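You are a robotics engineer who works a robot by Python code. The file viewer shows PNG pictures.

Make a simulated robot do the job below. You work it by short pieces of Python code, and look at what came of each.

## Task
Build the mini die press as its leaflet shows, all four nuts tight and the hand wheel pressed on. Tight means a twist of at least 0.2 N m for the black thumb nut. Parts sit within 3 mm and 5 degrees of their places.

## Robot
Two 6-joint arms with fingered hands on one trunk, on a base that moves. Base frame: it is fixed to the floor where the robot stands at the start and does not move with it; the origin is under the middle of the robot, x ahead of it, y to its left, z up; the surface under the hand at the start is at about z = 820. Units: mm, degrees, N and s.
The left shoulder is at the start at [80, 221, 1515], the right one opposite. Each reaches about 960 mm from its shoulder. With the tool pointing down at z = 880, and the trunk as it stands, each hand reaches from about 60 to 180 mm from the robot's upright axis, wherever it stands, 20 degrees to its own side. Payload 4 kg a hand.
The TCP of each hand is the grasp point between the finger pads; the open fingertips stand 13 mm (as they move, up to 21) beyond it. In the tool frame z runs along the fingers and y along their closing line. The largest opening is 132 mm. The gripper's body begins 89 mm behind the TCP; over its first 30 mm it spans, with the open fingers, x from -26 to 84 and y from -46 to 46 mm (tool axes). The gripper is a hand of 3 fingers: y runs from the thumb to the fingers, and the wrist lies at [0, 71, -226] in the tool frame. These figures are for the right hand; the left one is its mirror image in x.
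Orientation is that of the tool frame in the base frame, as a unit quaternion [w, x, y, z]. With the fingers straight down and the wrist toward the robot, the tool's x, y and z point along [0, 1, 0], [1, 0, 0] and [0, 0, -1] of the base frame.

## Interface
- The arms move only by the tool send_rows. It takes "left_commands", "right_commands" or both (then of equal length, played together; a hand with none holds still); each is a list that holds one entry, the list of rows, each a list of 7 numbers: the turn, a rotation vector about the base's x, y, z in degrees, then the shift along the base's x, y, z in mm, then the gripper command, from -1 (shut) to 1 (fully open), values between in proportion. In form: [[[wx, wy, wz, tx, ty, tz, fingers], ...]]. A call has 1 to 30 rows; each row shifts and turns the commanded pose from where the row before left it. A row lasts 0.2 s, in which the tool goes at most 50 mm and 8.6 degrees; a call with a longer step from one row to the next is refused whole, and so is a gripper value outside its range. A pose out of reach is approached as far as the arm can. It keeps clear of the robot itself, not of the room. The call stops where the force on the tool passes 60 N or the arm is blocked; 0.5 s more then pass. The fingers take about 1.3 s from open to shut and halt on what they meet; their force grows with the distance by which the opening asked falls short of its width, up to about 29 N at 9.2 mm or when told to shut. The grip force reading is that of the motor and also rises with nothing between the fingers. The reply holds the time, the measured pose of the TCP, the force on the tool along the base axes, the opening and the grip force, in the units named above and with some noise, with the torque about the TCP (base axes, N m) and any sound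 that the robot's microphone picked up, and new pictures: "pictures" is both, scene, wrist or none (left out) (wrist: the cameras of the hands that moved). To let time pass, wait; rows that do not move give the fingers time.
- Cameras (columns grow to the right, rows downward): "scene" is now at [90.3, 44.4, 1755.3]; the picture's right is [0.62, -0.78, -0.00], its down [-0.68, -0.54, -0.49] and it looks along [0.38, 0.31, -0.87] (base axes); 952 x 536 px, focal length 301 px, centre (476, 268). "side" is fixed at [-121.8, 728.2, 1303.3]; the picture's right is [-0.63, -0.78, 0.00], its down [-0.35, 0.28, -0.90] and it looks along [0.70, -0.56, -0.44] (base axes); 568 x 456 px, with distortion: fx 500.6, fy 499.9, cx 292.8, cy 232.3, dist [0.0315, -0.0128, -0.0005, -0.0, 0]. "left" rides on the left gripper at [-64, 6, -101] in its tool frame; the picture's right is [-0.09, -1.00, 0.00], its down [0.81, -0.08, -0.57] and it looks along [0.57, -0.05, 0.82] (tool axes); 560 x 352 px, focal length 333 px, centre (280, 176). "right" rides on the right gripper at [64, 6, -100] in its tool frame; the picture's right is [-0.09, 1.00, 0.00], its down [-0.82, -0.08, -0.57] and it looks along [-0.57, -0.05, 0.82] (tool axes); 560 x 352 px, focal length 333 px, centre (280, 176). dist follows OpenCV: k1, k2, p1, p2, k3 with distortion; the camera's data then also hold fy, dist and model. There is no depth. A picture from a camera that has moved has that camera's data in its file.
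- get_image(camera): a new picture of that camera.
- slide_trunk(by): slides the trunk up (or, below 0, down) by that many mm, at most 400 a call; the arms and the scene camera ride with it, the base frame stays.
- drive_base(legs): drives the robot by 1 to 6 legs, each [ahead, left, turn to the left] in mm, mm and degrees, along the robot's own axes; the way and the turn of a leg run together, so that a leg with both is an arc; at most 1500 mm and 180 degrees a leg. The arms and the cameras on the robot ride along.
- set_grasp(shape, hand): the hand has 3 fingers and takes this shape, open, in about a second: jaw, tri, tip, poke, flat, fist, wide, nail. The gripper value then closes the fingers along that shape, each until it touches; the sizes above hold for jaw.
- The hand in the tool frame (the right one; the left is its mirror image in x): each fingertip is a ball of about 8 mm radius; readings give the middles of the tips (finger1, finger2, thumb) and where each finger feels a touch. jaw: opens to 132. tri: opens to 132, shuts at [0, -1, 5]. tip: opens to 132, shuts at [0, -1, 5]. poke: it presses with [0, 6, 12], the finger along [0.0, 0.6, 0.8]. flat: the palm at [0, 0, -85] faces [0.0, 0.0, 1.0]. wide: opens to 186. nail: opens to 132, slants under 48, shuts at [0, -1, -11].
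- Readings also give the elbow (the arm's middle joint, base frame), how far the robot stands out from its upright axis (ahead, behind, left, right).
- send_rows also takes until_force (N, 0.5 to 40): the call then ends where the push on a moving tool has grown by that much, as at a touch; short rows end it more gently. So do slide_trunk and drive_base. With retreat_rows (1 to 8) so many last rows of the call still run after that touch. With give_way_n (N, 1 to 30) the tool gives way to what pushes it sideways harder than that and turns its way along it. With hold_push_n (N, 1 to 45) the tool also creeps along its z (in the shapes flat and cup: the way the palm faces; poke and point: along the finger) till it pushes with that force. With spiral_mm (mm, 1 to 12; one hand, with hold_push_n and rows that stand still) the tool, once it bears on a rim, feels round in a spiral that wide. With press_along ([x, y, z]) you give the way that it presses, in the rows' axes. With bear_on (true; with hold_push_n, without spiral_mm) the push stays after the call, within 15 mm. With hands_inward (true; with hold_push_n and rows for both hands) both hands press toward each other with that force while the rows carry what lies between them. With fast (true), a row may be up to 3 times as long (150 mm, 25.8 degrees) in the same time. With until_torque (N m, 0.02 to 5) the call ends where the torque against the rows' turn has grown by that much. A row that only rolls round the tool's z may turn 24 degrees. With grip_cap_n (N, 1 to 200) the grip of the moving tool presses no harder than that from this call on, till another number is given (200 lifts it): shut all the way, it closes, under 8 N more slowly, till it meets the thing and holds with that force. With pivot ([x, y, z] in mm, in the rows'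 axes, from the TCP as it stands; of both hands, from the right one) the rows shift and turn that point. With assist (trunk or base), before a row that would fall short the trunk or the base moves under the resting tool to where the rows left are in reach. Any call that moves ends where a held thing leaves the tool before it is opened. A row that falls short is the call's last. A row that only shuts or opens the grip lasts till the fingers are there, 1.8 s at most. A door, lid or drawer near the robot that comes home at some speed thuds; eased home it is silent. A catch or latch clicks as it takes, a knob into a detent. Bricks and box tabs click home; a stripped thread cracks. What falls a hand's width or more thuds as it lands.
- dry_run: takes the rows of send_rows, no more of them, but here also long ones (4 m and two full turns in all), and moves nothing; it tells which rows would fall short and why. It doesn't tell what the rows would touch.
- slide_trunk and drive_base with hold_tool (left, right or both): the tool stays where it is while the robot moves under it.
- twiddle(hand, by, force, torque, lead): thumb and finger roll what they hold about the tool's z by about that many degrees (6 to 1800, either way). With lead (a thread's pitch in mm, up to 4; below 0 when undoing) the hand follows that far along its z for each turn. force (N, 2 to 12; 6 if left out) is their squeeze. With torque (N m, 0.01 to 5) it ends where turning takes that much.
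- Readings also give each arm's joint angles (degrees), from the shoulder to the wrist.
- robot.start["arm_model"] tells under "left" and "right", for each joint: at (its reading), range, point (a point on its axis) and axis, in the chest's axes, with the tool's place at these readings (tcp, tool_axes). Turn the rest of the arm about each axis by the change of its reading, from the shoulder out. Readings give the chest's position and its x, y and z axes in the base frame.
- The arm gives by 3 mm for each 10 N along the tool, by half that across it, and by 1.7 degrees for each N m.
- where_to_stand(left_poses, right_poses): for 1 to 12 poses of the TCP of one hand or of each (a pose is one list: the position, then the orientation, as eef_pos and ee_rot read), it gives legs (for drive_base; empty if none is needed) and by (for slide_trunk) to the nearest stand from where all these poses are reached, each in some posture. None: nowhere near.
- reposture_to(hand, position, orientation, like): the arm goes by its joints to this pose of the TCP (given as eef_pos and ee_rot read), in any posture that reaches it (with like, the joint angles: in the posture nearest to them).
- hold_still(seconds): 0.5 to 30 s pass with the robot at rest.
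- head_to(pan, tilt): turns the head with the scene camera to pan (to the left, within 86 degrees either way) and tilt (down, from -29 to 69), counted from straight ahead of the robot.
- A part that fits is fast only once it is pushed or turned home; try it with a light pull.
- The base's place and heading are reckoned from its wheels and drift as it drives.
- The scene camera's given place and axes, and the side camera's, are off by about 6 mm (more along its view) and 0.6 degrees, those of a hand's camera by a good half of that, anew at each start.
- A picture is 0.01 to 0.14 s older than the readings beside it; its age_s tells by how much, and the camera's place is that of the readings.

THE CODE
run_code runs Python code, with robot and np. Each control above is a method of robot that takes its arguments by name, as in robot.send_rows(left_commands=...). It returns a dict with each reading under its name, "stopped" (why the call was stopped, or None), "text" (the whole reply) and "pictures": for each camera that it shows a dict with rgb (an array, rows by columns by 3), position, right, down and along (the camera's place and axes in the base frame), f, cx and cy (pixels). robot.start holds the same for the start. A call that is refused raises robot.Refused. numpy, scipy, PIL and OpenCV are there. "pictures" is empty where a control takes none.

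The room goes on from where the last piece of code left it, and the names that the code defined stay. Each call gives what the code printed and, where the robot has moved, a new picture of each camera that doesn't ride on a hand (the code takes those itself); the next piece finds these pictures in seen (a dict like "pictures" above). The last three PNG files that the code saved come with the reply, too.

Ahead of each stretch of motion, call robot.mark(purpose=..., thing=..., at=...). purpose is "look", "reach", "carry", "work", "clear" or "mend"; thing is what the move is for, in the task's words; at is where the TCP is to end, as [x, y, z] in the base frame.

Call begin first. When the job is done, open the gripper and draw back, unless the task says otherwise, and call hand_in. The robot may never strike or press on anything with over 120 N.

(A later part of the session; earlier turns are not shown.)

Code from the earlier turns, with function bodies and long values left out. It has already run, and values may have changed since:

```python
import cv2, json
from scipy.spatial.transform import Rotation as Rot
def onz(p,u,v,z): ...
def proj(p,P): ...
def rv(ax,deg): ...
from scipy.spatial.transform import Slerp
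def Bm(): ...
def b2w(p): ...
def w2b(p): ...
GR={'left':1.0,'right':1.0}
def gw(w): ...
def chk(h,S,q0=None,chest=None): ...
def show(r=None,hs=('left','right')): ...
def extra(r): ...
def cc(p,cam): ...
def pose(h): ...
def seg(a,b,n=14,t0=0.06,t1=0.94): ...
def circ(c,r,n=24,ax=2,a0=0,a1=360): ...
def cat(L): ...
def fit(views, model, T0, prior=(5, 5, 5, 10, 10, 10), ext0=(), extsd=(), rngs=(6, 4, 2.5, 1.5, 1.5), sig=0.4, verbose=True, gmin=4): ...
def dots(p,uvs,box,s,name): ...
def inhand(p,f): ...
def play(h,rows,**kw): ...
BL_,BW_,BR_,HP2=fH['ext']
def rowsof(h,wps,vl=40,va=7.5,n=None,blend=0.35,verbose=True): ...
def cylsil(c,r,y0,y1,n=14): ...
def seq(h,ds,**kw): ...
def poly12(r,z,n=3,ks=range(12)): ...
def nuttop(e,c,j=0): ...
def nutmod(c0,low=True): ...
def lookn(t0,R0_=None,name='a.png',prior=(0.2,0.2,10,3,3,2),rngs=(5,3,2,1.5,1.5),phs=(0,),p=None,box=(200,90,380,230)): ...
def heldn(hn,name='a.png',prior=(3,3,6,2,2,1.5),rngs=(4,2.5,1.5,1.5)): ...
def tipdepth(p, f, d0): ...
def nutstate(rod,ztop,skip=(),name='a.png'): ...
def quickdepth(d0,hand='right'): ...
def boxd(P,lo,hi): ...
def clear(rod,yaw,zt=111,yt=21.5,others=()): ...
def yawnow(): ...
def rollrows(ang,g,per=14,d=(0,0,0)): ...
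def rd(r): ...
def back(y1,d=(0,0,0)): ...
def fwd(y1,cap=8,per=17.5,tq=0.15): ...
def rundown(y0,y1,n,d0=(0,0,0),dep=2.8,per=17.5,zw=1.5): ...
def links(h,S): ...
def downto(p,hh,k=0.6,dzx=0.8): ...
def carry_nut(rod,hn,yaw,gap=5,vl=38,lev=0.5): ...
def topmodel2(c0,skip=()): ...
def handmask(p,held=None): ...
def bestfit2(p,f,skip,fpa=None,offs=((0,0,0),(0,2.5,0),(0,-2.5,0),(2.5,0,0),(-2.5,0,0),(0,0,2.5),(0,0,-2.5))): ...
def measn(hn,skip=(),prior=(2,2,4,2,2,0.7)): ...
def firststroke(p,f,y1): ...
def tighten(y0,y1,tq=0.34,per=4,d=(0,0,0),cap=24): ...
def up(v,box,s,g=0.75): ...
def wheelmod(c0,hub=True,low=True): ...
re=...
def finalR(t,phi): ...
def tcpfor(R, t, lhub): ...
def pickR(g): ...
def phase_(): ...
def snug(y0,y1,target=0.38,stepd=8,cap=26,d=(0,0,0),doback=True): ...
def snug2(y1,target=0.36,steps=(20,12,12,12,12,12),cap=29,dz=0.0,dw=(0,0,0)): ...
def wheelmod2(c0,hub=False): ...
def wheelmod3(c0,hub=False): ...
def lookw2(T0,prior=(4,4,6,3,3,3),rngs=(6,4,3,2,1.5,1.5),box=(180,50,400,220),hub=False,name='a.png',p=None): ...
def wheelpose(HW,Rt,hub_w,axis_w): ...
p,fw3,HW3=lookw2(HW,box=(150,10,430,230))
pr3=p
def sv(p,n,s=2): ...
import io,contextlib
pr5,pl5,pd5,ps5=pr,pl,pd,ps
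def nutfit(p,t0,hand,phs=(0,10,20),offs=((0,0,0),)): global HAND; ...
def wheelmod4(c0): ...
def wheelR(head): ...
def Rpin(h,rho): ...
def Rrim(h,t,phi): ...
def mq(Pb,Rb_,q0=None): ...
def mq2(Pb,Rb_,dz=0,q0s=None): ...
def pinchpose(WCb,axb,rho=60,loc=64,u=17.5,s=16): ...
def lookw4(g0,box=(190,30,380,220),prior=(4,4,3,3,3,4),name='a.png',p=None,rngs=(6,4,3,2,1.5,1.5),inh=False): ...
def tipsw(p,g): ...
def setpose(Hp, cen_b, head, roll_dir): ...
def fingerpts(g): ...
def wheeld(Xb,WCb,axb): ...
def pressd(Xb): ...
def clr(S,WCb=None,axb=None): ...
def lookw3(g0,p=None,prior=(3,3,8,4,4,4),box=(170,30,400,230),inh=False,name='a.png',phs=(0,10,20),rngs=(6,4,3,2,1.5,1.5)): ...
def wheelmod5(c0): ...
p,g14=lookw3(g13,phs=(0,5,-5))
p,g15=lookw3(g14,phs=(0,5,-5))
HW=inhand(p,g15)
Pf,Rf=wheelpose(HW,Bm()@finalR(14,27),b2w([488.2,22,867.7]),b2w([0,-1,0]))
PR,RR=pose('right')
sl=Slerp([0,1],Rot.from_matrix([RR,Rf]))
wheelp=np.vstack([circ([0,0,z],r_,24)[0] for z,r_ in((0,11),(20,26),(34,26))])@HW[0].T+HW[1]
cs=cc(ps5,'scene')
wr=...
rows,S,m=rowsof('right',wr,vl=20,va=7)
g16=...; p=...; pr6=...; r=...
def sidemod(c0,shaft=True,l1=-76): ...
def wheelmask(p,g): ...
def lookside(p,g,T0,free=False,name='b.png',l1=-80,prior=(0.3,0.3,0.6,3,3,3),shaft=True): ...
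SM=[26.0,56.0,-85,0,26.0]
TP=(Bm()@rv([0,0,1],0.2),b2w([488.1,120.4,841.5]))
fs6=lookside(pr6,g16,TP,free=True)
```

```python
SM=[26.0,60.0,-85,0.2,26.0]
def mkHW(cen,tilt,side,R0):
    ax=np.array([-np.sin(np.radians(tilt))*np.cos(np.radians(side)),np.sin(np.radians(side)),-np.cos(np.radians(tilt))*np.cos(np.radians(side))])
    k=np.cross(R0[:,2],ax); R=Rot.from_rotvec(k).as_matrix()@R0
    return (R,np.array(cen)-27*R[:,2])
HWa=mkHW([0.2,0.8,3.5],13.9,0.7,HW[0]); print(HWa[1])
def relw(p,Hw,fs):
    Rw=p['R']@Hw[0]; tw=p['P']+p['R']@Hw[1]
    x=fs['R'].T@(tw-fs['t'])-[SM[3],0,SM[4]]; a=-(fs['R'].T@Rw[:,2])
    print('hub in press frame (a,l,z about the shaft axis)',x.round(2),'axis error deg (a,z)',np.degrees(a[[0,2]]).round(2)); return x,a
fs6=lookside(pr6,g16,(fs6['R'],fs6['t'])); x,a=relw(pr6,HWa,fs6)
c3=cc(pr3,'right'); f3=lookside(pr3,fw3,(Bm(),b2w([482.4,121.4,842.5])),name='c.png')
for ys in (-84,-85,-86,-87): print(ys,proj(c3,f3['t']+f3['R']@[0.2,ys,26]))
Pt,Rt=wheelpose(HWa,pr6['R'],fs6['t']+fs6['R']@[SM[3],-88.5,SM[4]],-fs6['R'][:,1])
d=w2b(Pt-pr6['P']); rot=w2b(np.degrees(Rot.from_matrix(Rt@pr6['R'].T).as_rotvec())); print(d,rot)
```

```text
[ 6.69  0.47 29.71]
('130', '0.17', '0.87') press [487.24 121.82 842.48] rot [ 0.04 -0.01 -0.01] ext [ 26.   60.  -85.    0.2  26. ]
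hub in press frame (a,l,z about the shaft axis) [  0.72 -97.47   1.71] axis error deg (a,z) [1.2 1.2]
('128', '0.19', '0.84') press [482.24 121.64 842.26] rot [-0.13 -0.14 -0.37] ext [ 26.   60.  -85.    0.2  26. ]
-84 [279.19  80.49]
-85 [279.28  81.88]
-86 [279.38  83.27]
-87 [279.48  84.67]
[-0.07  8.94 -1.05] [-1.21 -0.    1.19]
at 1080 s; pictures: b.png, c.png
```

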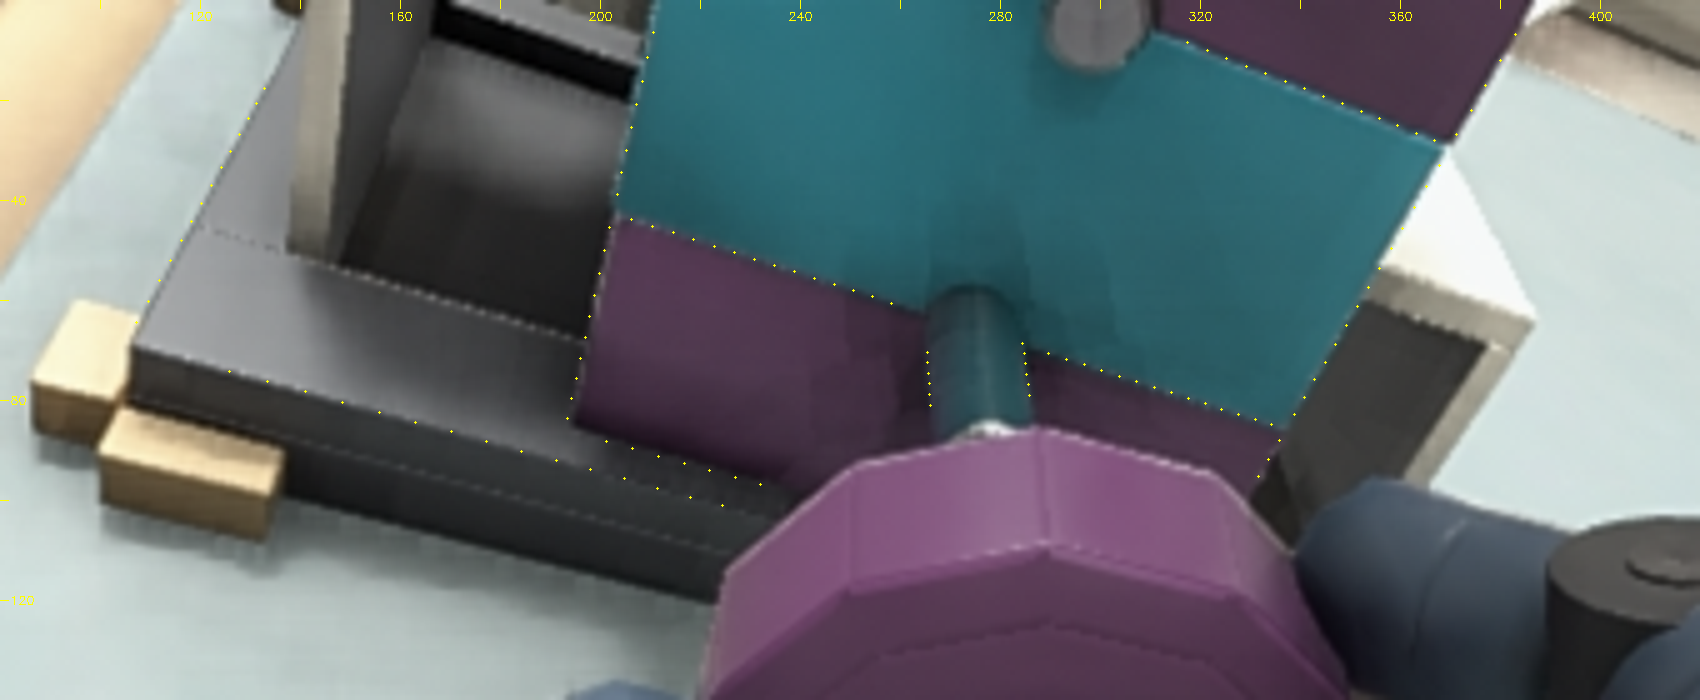

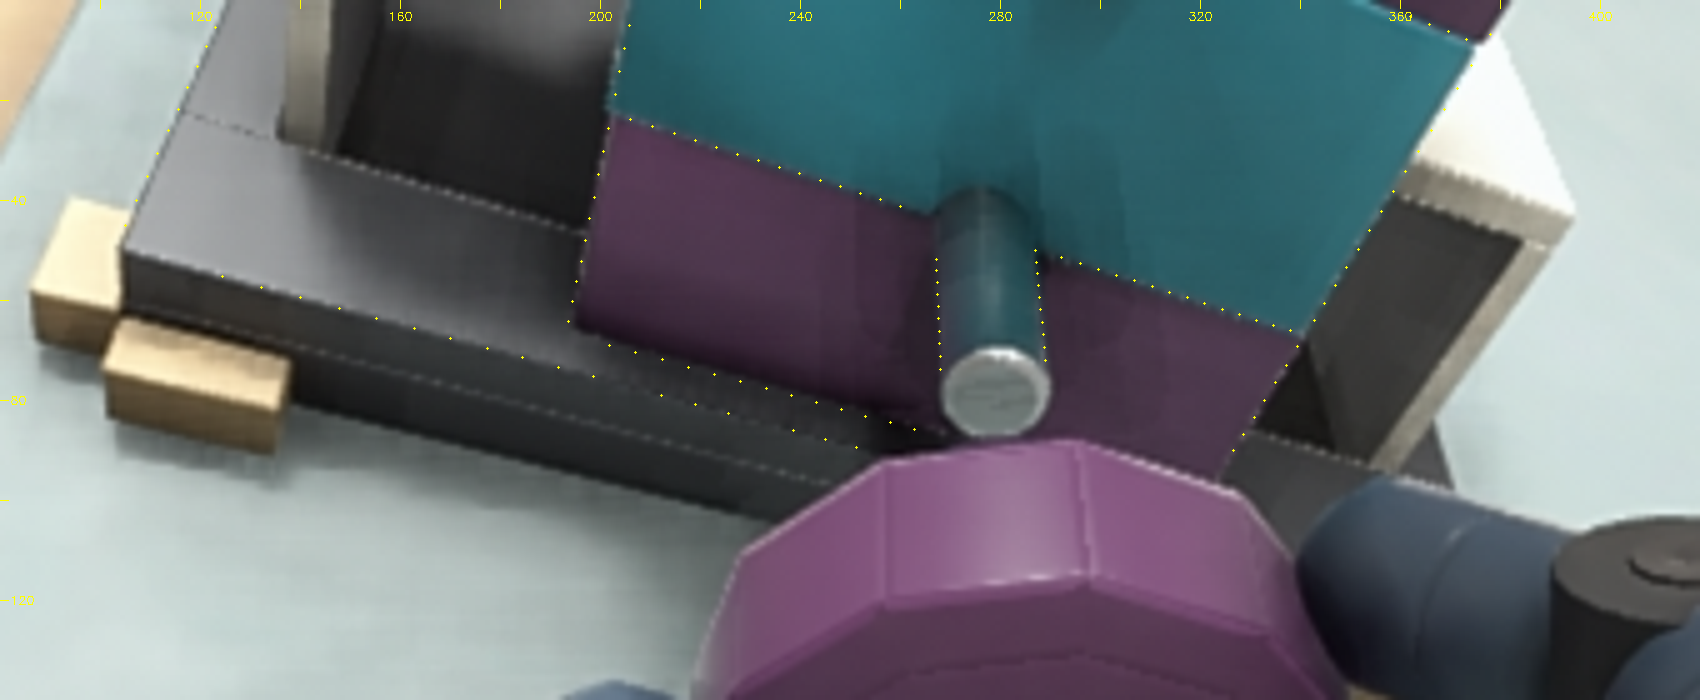

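```python
robot.mark(purpose='work',thing='hand wheel, press it onto the long shaft',at=[float(x) for x in Pt+b2w([0,23,0])])
d=np.array([-0.05,10.8,-0.85]); g=GR['right']
rows=[[*map(float,b2w(rot*a)),*map(float,b2w([d[0]*a,d[1]*b,d[2]*a])),g] for a,b in((0.5,0.3),(0.35,0.33),(0.15,0.24),(0,0.13),(0,0))]
r=play('right',rows,until_force=4); show(r,['right']); extra(r)
def meas(fs0,l1=-76):
    p,g=lookw3(HWa,inh=True,phs=(0,),box=(170,10,400,230)); fs=lookside(p,g,(fs0['R'],fs0['t']),l1=l1)
    print('  assumed seat:',end=' '); x,a=relw(p,HWa,fs); print('  fitted seat: ',end=' '); relw(p,inhand(p,g),fs)
    return p,g,fs,x,a
p,g17,fs7,x,a=meas(fs6)
```

```text
right b [487.71   3.44 867.56] yaw -0.8 z [0.12, 0.97, -0.211] F [-0.44 -0.08 -0.5 ] T [-0.01  0.03 -0.03] w 44.7 g 19.5 q [-4, 17, 44, 52, -99, -53]
  | right_touch: [[9.4, 25.8, 4.1], [-9.8, 26.0, 4.4], [0.0, -24.8, 2.7]]
  | right joints allow a turn about the tool's z of: [20.0, -120.0]
('87', '0.18', '0.86') centre [488.37   6.89 867.83] axis [-0.004, -1.0, -0.019] hub heading 89.8 | in hand [0.78 0.67 3.37] hub [ 7.73  0.67 29.46] tilt 14.9 side -0.0
('129', '0.21', '0.82') press [486.98 122.15 843.11] rot [-0.11 -0.04 -0.05] ext [ 26.   60.  -85.    0.2  26. ]
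  assumed seat: hub in press frame (a,l,z about the shaft axis) [  1.83 -88.27  -1.8 ] axis error deg (a,z) [-0.04 -0.14]
  fitted seat:  hub in press frame (a,l,z about the shaft axis) [  1.53 -88.26  -0.75] axis error deg (a,z) [0.13 1.08]
at 1081 s; pictures: scene, side, a.png, b.png
```

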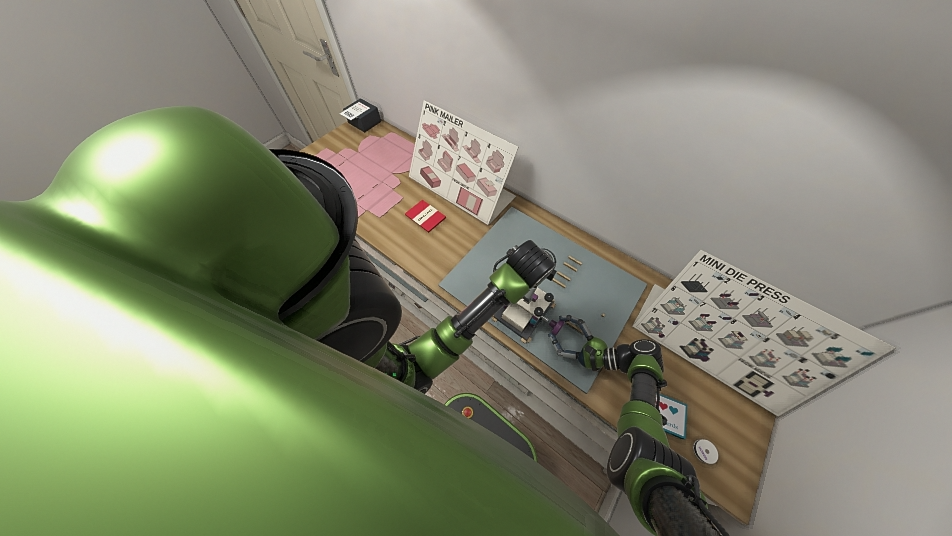

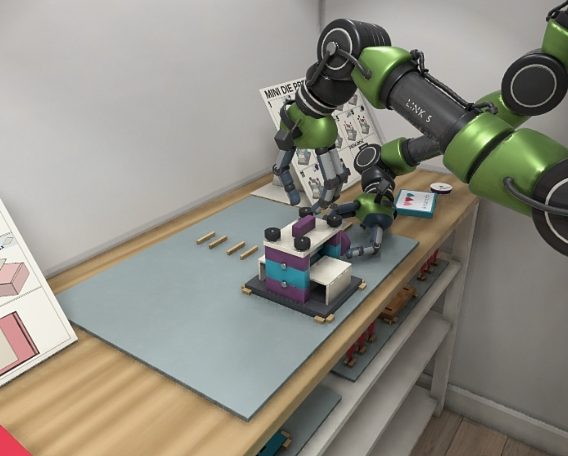

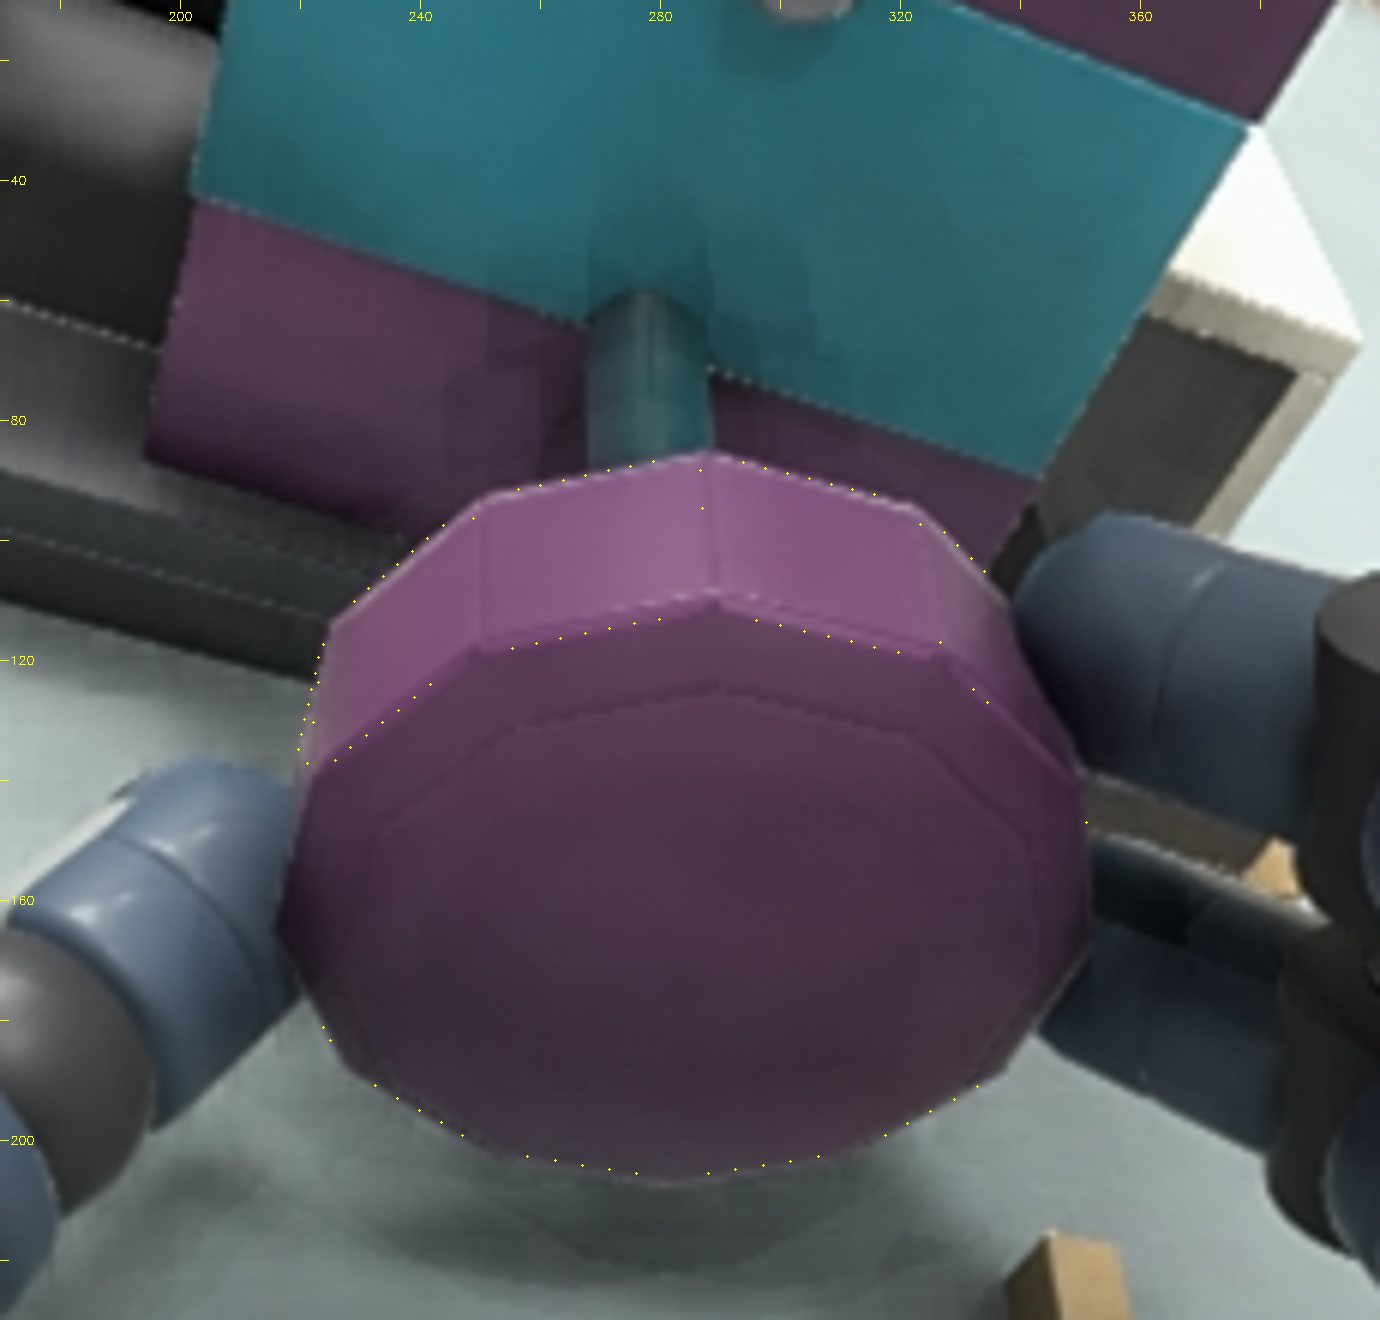

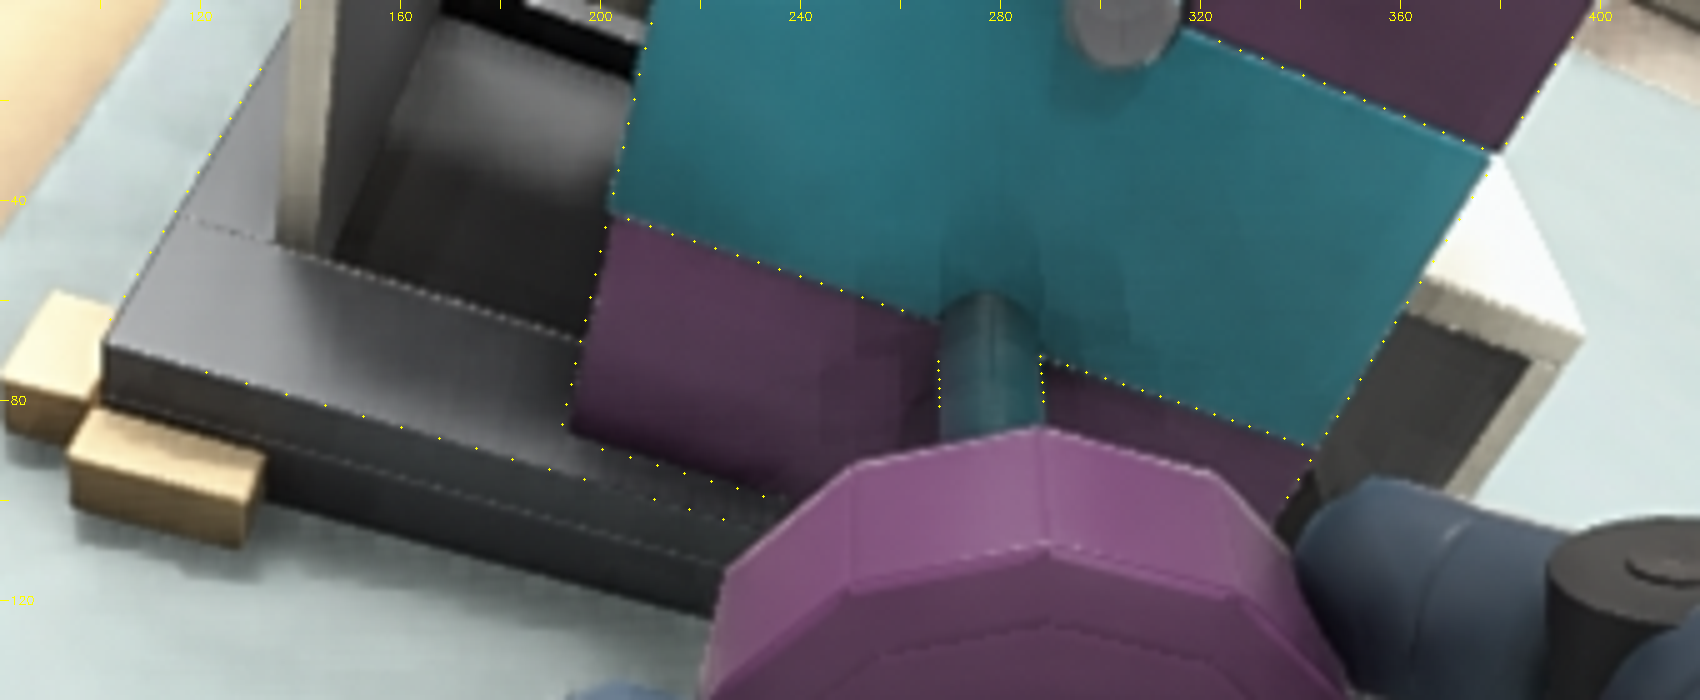

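```python
r=seq('right',[[-0.7,1.4,0.55],[-0.4,1.2,0.3],[0,0,0]],until_force=4)
p,g18,fs8,x,a=meas(fs7)
```

```text
right b [485.73   3.65 867.94] yaw -0.8 z [0.12, 0.97, -0.209] F [-0.86 -1.52  0.2 ] T [ 0.03  0.03 -0.01] w 44.7 g 20.1 q [-4, 17, 45, 52, -99, -53]
  | right_touch: [[10.0, 25.4, 3.7], [-10.1, 25.0, 4.0], [0.4, -24.2, 3.2]]
  | right joints allow a turn about the tool's z of: [20.0, -120.0]
('87', '0.21', '0.86') centre [486.37   7.14 868.19] axis [-0.008, -1.0, -0.02] hub heading 89.6 | in hand [0.77 0.64 3.41] hub [ 7.66  0.75 29.51] tilt 14.8 side -0.2
('123', '0.18', '0.79') press [486.18 120.47 842.33] rot [ 0.24 -0.04  0.04] ext [ 26.   60.  -85.    0.2  26. ]
  assumed seat: hub in press frame (a,l,z about the shaft axis) [  0.6  -86.27  -0.23] axis error deg (a,z) [-0.02 -0.3 ]
  fitted seat:  hub in press frame (a,l,z about the shaft axis) [  0.4  -86.22   0.78] axis error deg (a,z) [0.41 0.92]
at 1082 s; pictures: scene, side, a.png, b.png
```

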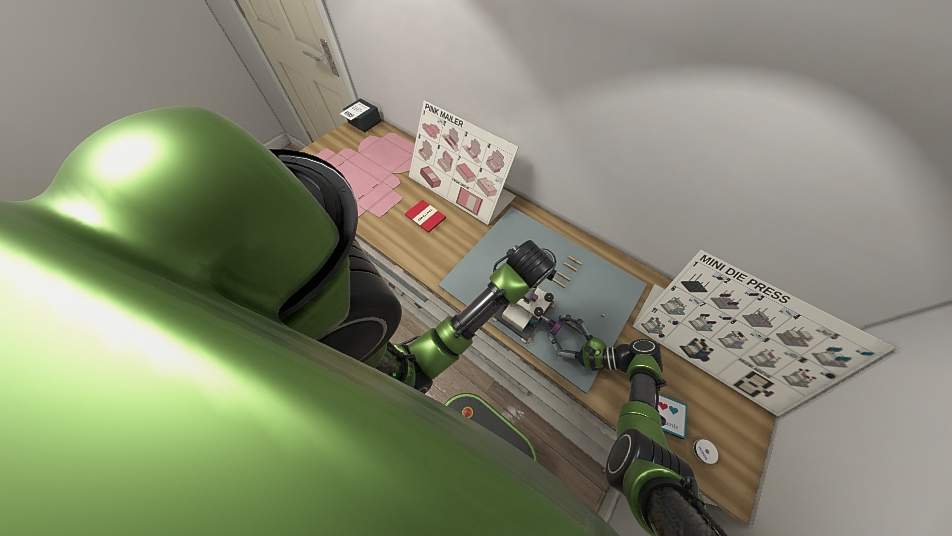

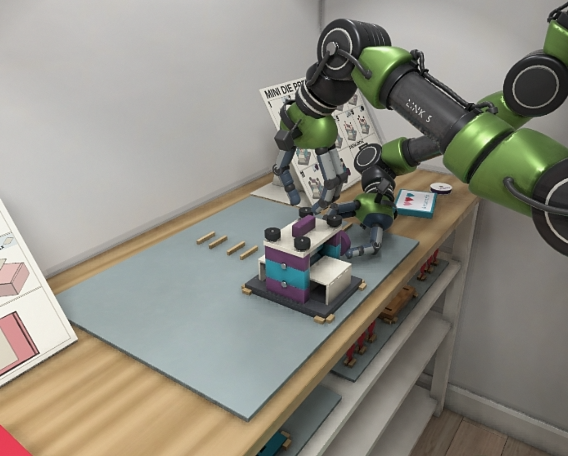

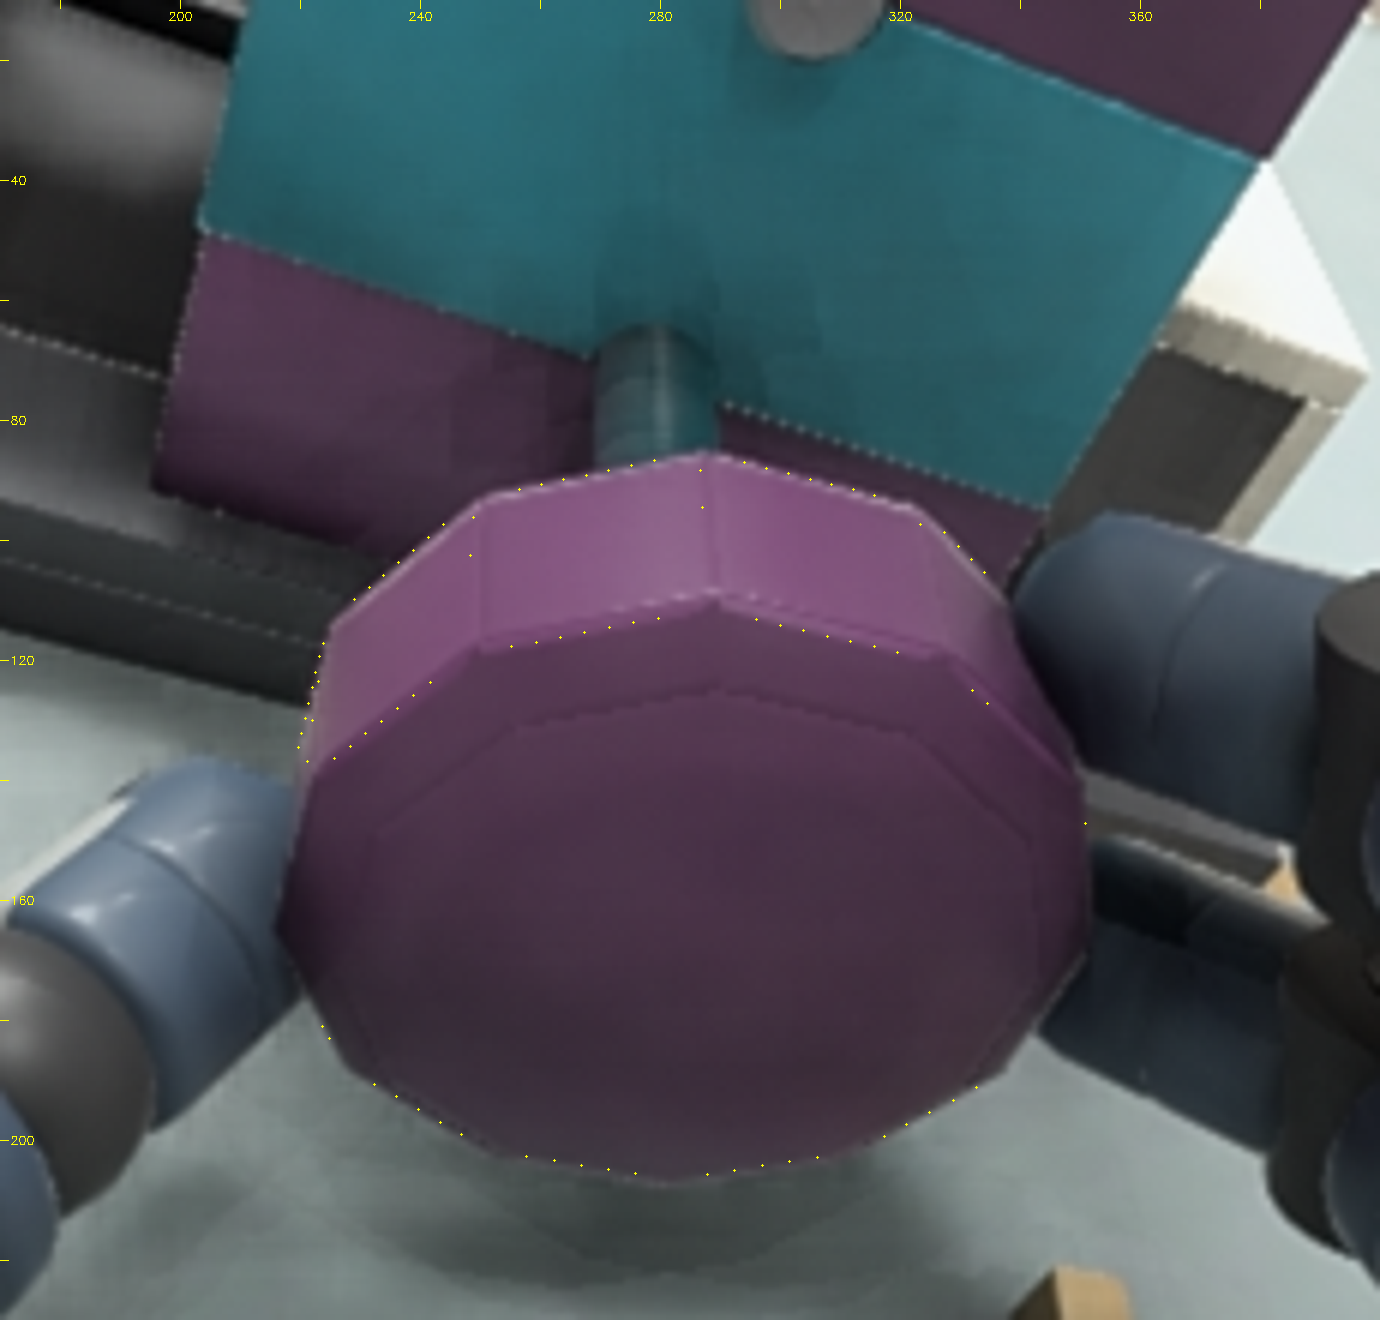

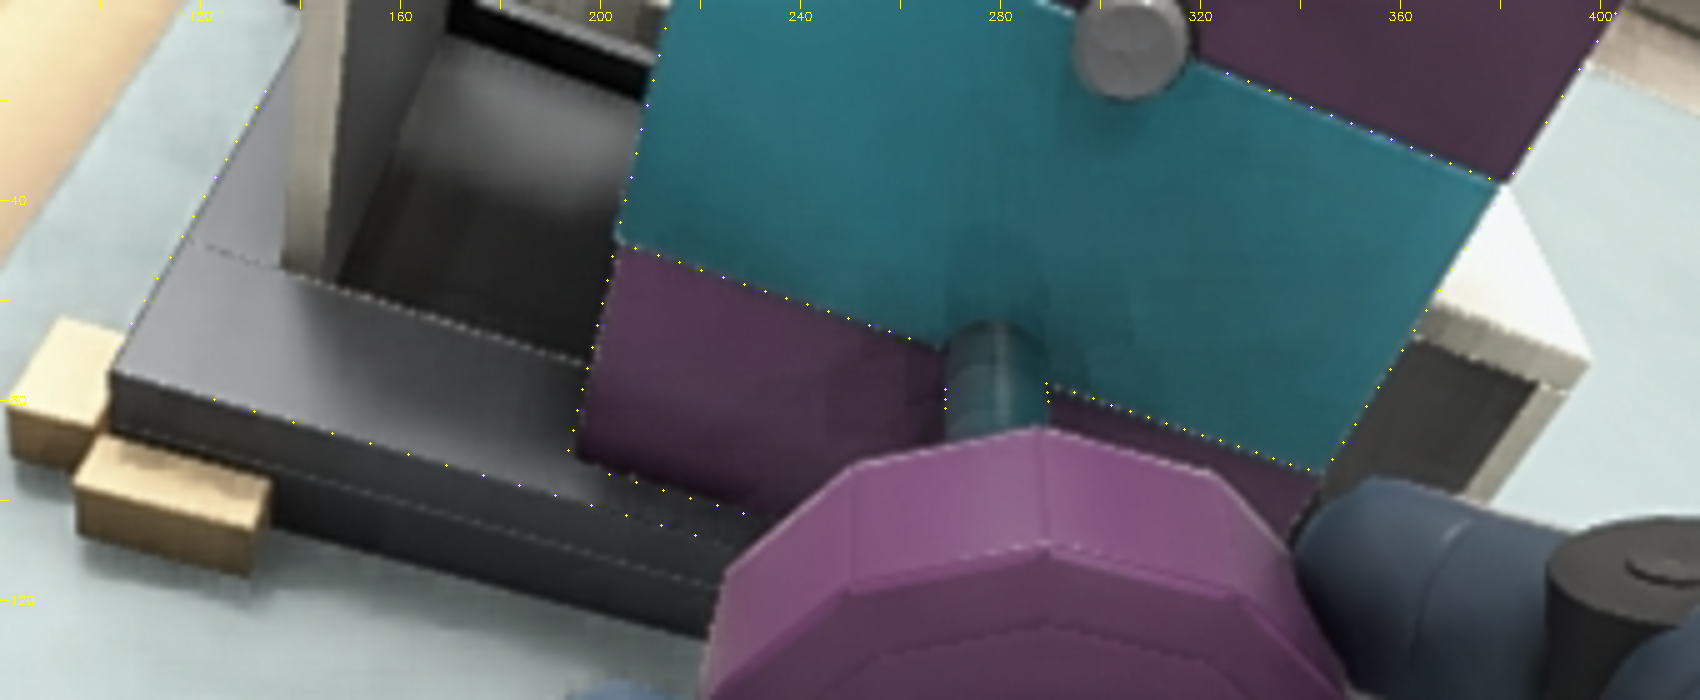

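```python
r=seq('right',[[-0.25,1.0,0]]+[[0,1.0,0]]*4+[[0,1.4,0]]*14,until_force=5)
p,g19,fs9,x,a=meas(fs8,l1=-66)
```

```text
STOPPED: stopped in row 8 (right hand): the force on the tool changed by as much as was asked; the commanded pose now lies on the row's line, as far along as the tool got
right b [485.36   9.38 866.92] yaw -0.8 z [0.121, 0.97, -0.21] F [ 0.95 -1.74 -0.4 ] T [-0.02  0.01 -0.02] w 41.2 g 20.0 q [-5, 17, 45, 53, -99, -52]
  | right_touch: [[11.0, 24.2, 5.3], [-11.5, 24.0, 4.1], [-0.1, -26.1, 2.9]]
  | right joints allow a turn about the tool's z of: [20.0, -120.0]
  | stopped in row 8 (right hand): the force on the tool changed by as much as was asked; the commanded pose now lies on the row's line, as far along as the tool got
('80', '0.19', '0.84') centre [485.77  12.28 866.97] axis [-0.008, -1.0, -0.003] hub heading 89.5 | in hand [0.57 0.35 2.85] hub [ 7.09  0.25 29.05] tilt 14.0 side 0.2
('108', '0.14', '0.84') press [486.72 121.6  841.65] rot [ 0.19  0.03 -0.01] ext [ 26.   60.  -85.    0.2  26. ]
  assumed seat: hub in press frame (a,l,z about the shaft axis) [ -0.28 -81.59  -0.35] axis error deg (a,z) [ 0.03 -0.52]
  fitted seat:  hub in press frame (a,l,z about the shaft axis) [ -0.73 -82.12   0.04] axis error deg (a,z) [ 0.44 -0.25]
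at 1084 s; pictures: scene, side, a.png, b.png
```

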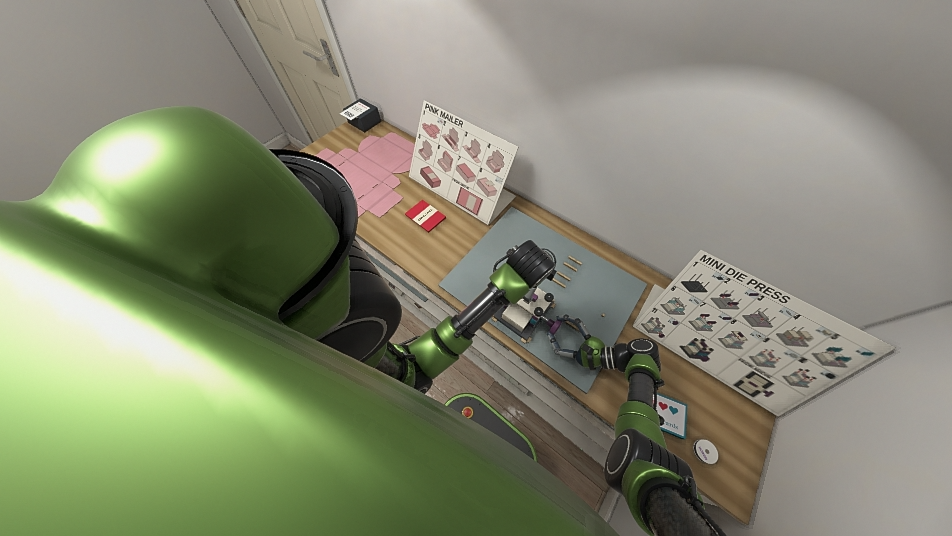

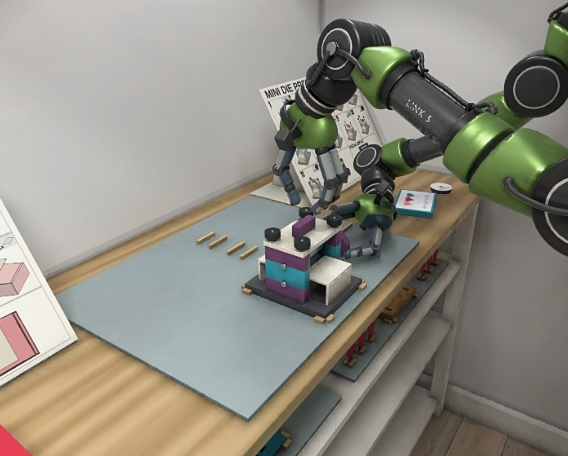

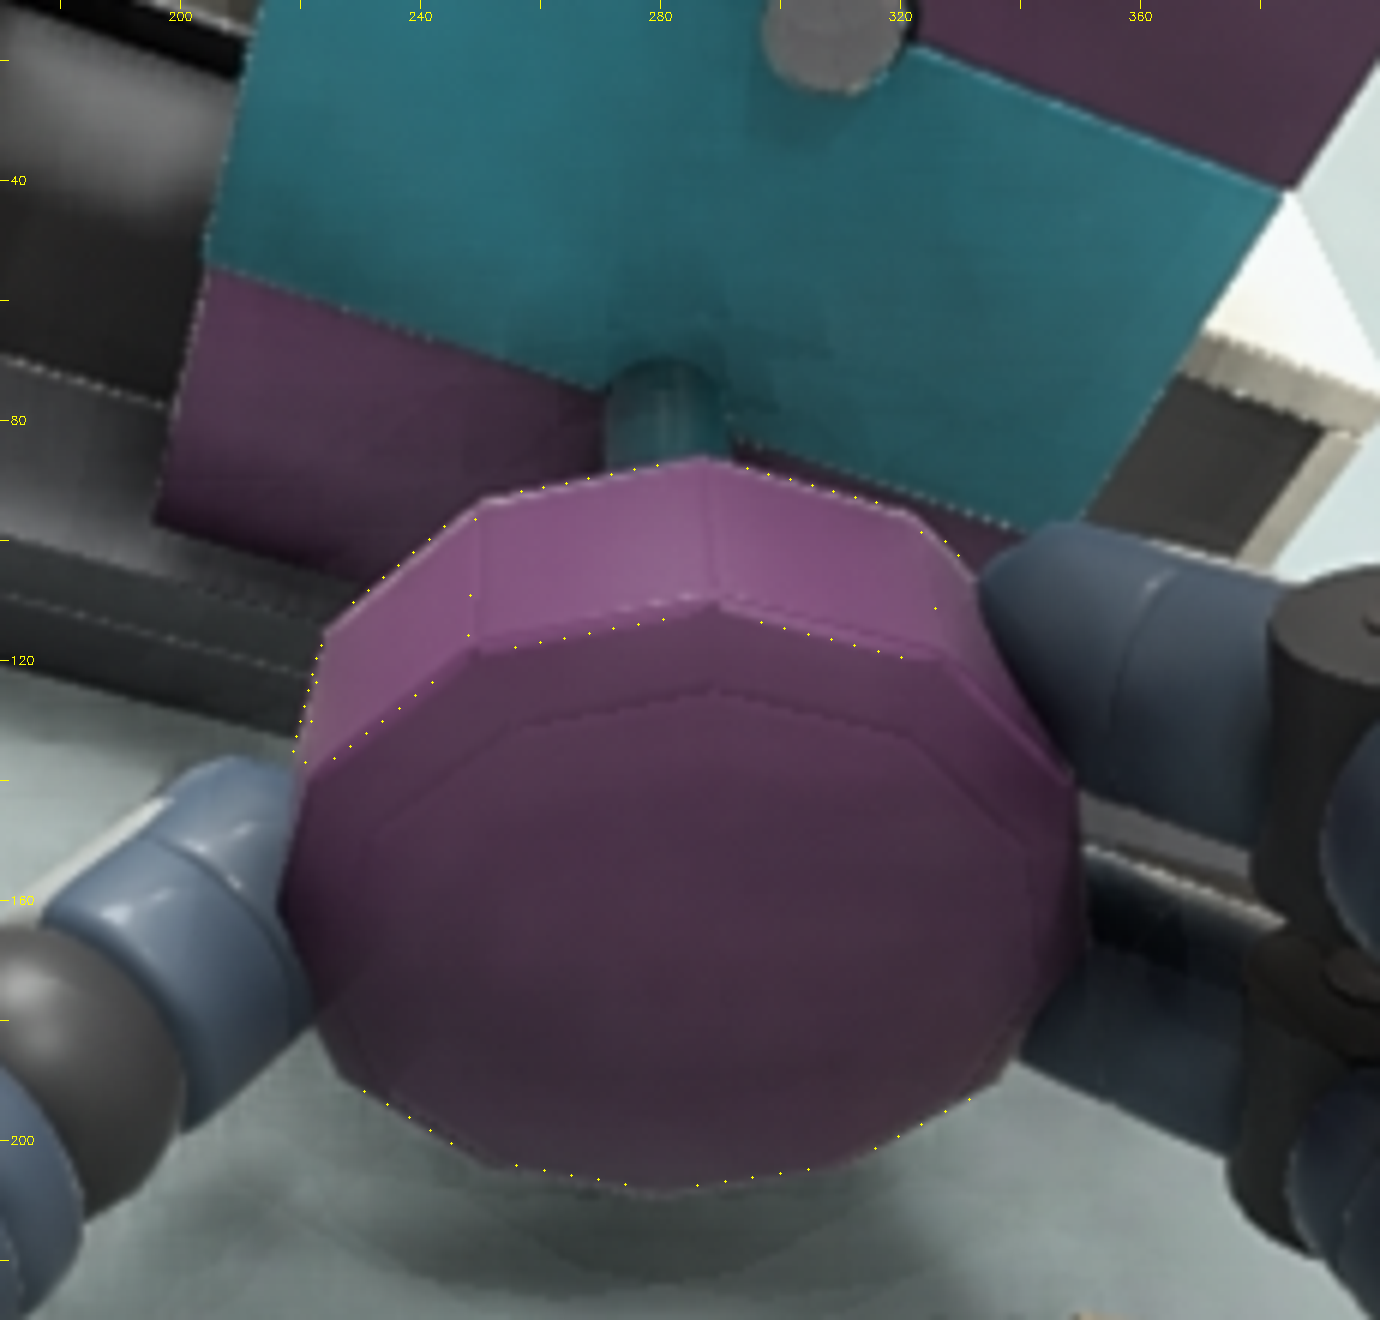

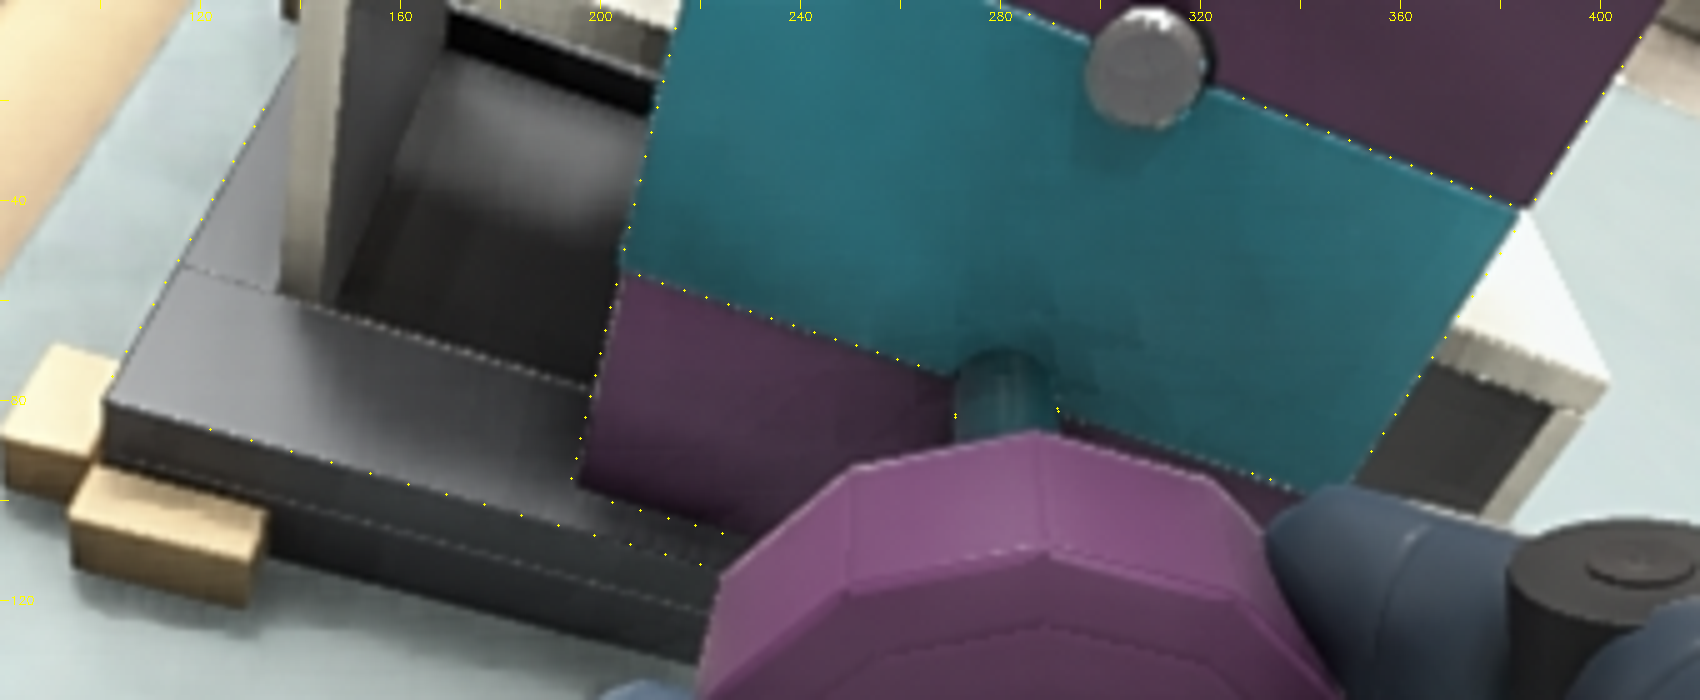

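```python
r=seq('right',[[0.15,0.8,0]]+[[0,0.8,0]]*11,until_force=10)
p,g20,fs10,x,a=meas(fs9,l1=-64); tipsw(p,g20)
```

```text
STOPPED: stopped in row 10 (right hand): the force on the tool changed by as much as was asked; the commanded pose now lies on the row's line, as far along as the tool got
right b [485.72  10.74 867.63] yaw -0.8 z [0.121, 0.971, -0.209] F [ 1.32 -4.76  0.1 ] T [0.04 0.03 0.03] w 41.1 g 19.4 q [-5, 17, 44, 53, -99, -53]
  | right_touch: [[10.8, 24.2, 4.7], [-12.0, 23.8, 4.3], [0.3, -25.2, 3.1]]
  | right joints allow a turn about the tool's z of: [20.0, -120.0]
  | stopped in row 10 (right hand): the force on the tool changed by as much as was asked; the commanded pose now lies on the row's line, as far along as the tool got
('83', '0.19', '0.87') centre [486.07  13.43 867.63] axis [0.01, -1.0, -0.016] hub heading 90.6 | in hand [0.49 0.27 2.65] hub [ 7.47 -0.12 28.73] tilt 15.0 side 0.8
('116', '0.17', '0.85') press [486.88 122.63 842.88] rot [0.   0.01 0.02] ext [ 26.   60.  -85.    0.2  26. ]
  assumed seat: hub in press frame (a,l,z about the shaft axis) [ -0.13 -81.25  -0.82] axis error deg (a,z) [ 0.04 -0.45]
  fitted seat:  hub in press frame (a,l,z about the shaft axis) [ -1.12 -82.    -0.19] axis error deg (a,z) [-0.58  0.46]
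f1 [505.48  18.4  889.22] axial(+hub) 5.1 r 29.0
f2 [515.41  11.97 868.43] axial(+hub) -1.7 r 29.3
th [461.24  14.39 853.21] axial(+hub) 1.0 r 28.7
at 1086 s; pictures: scene, side, a.png, b.png
```

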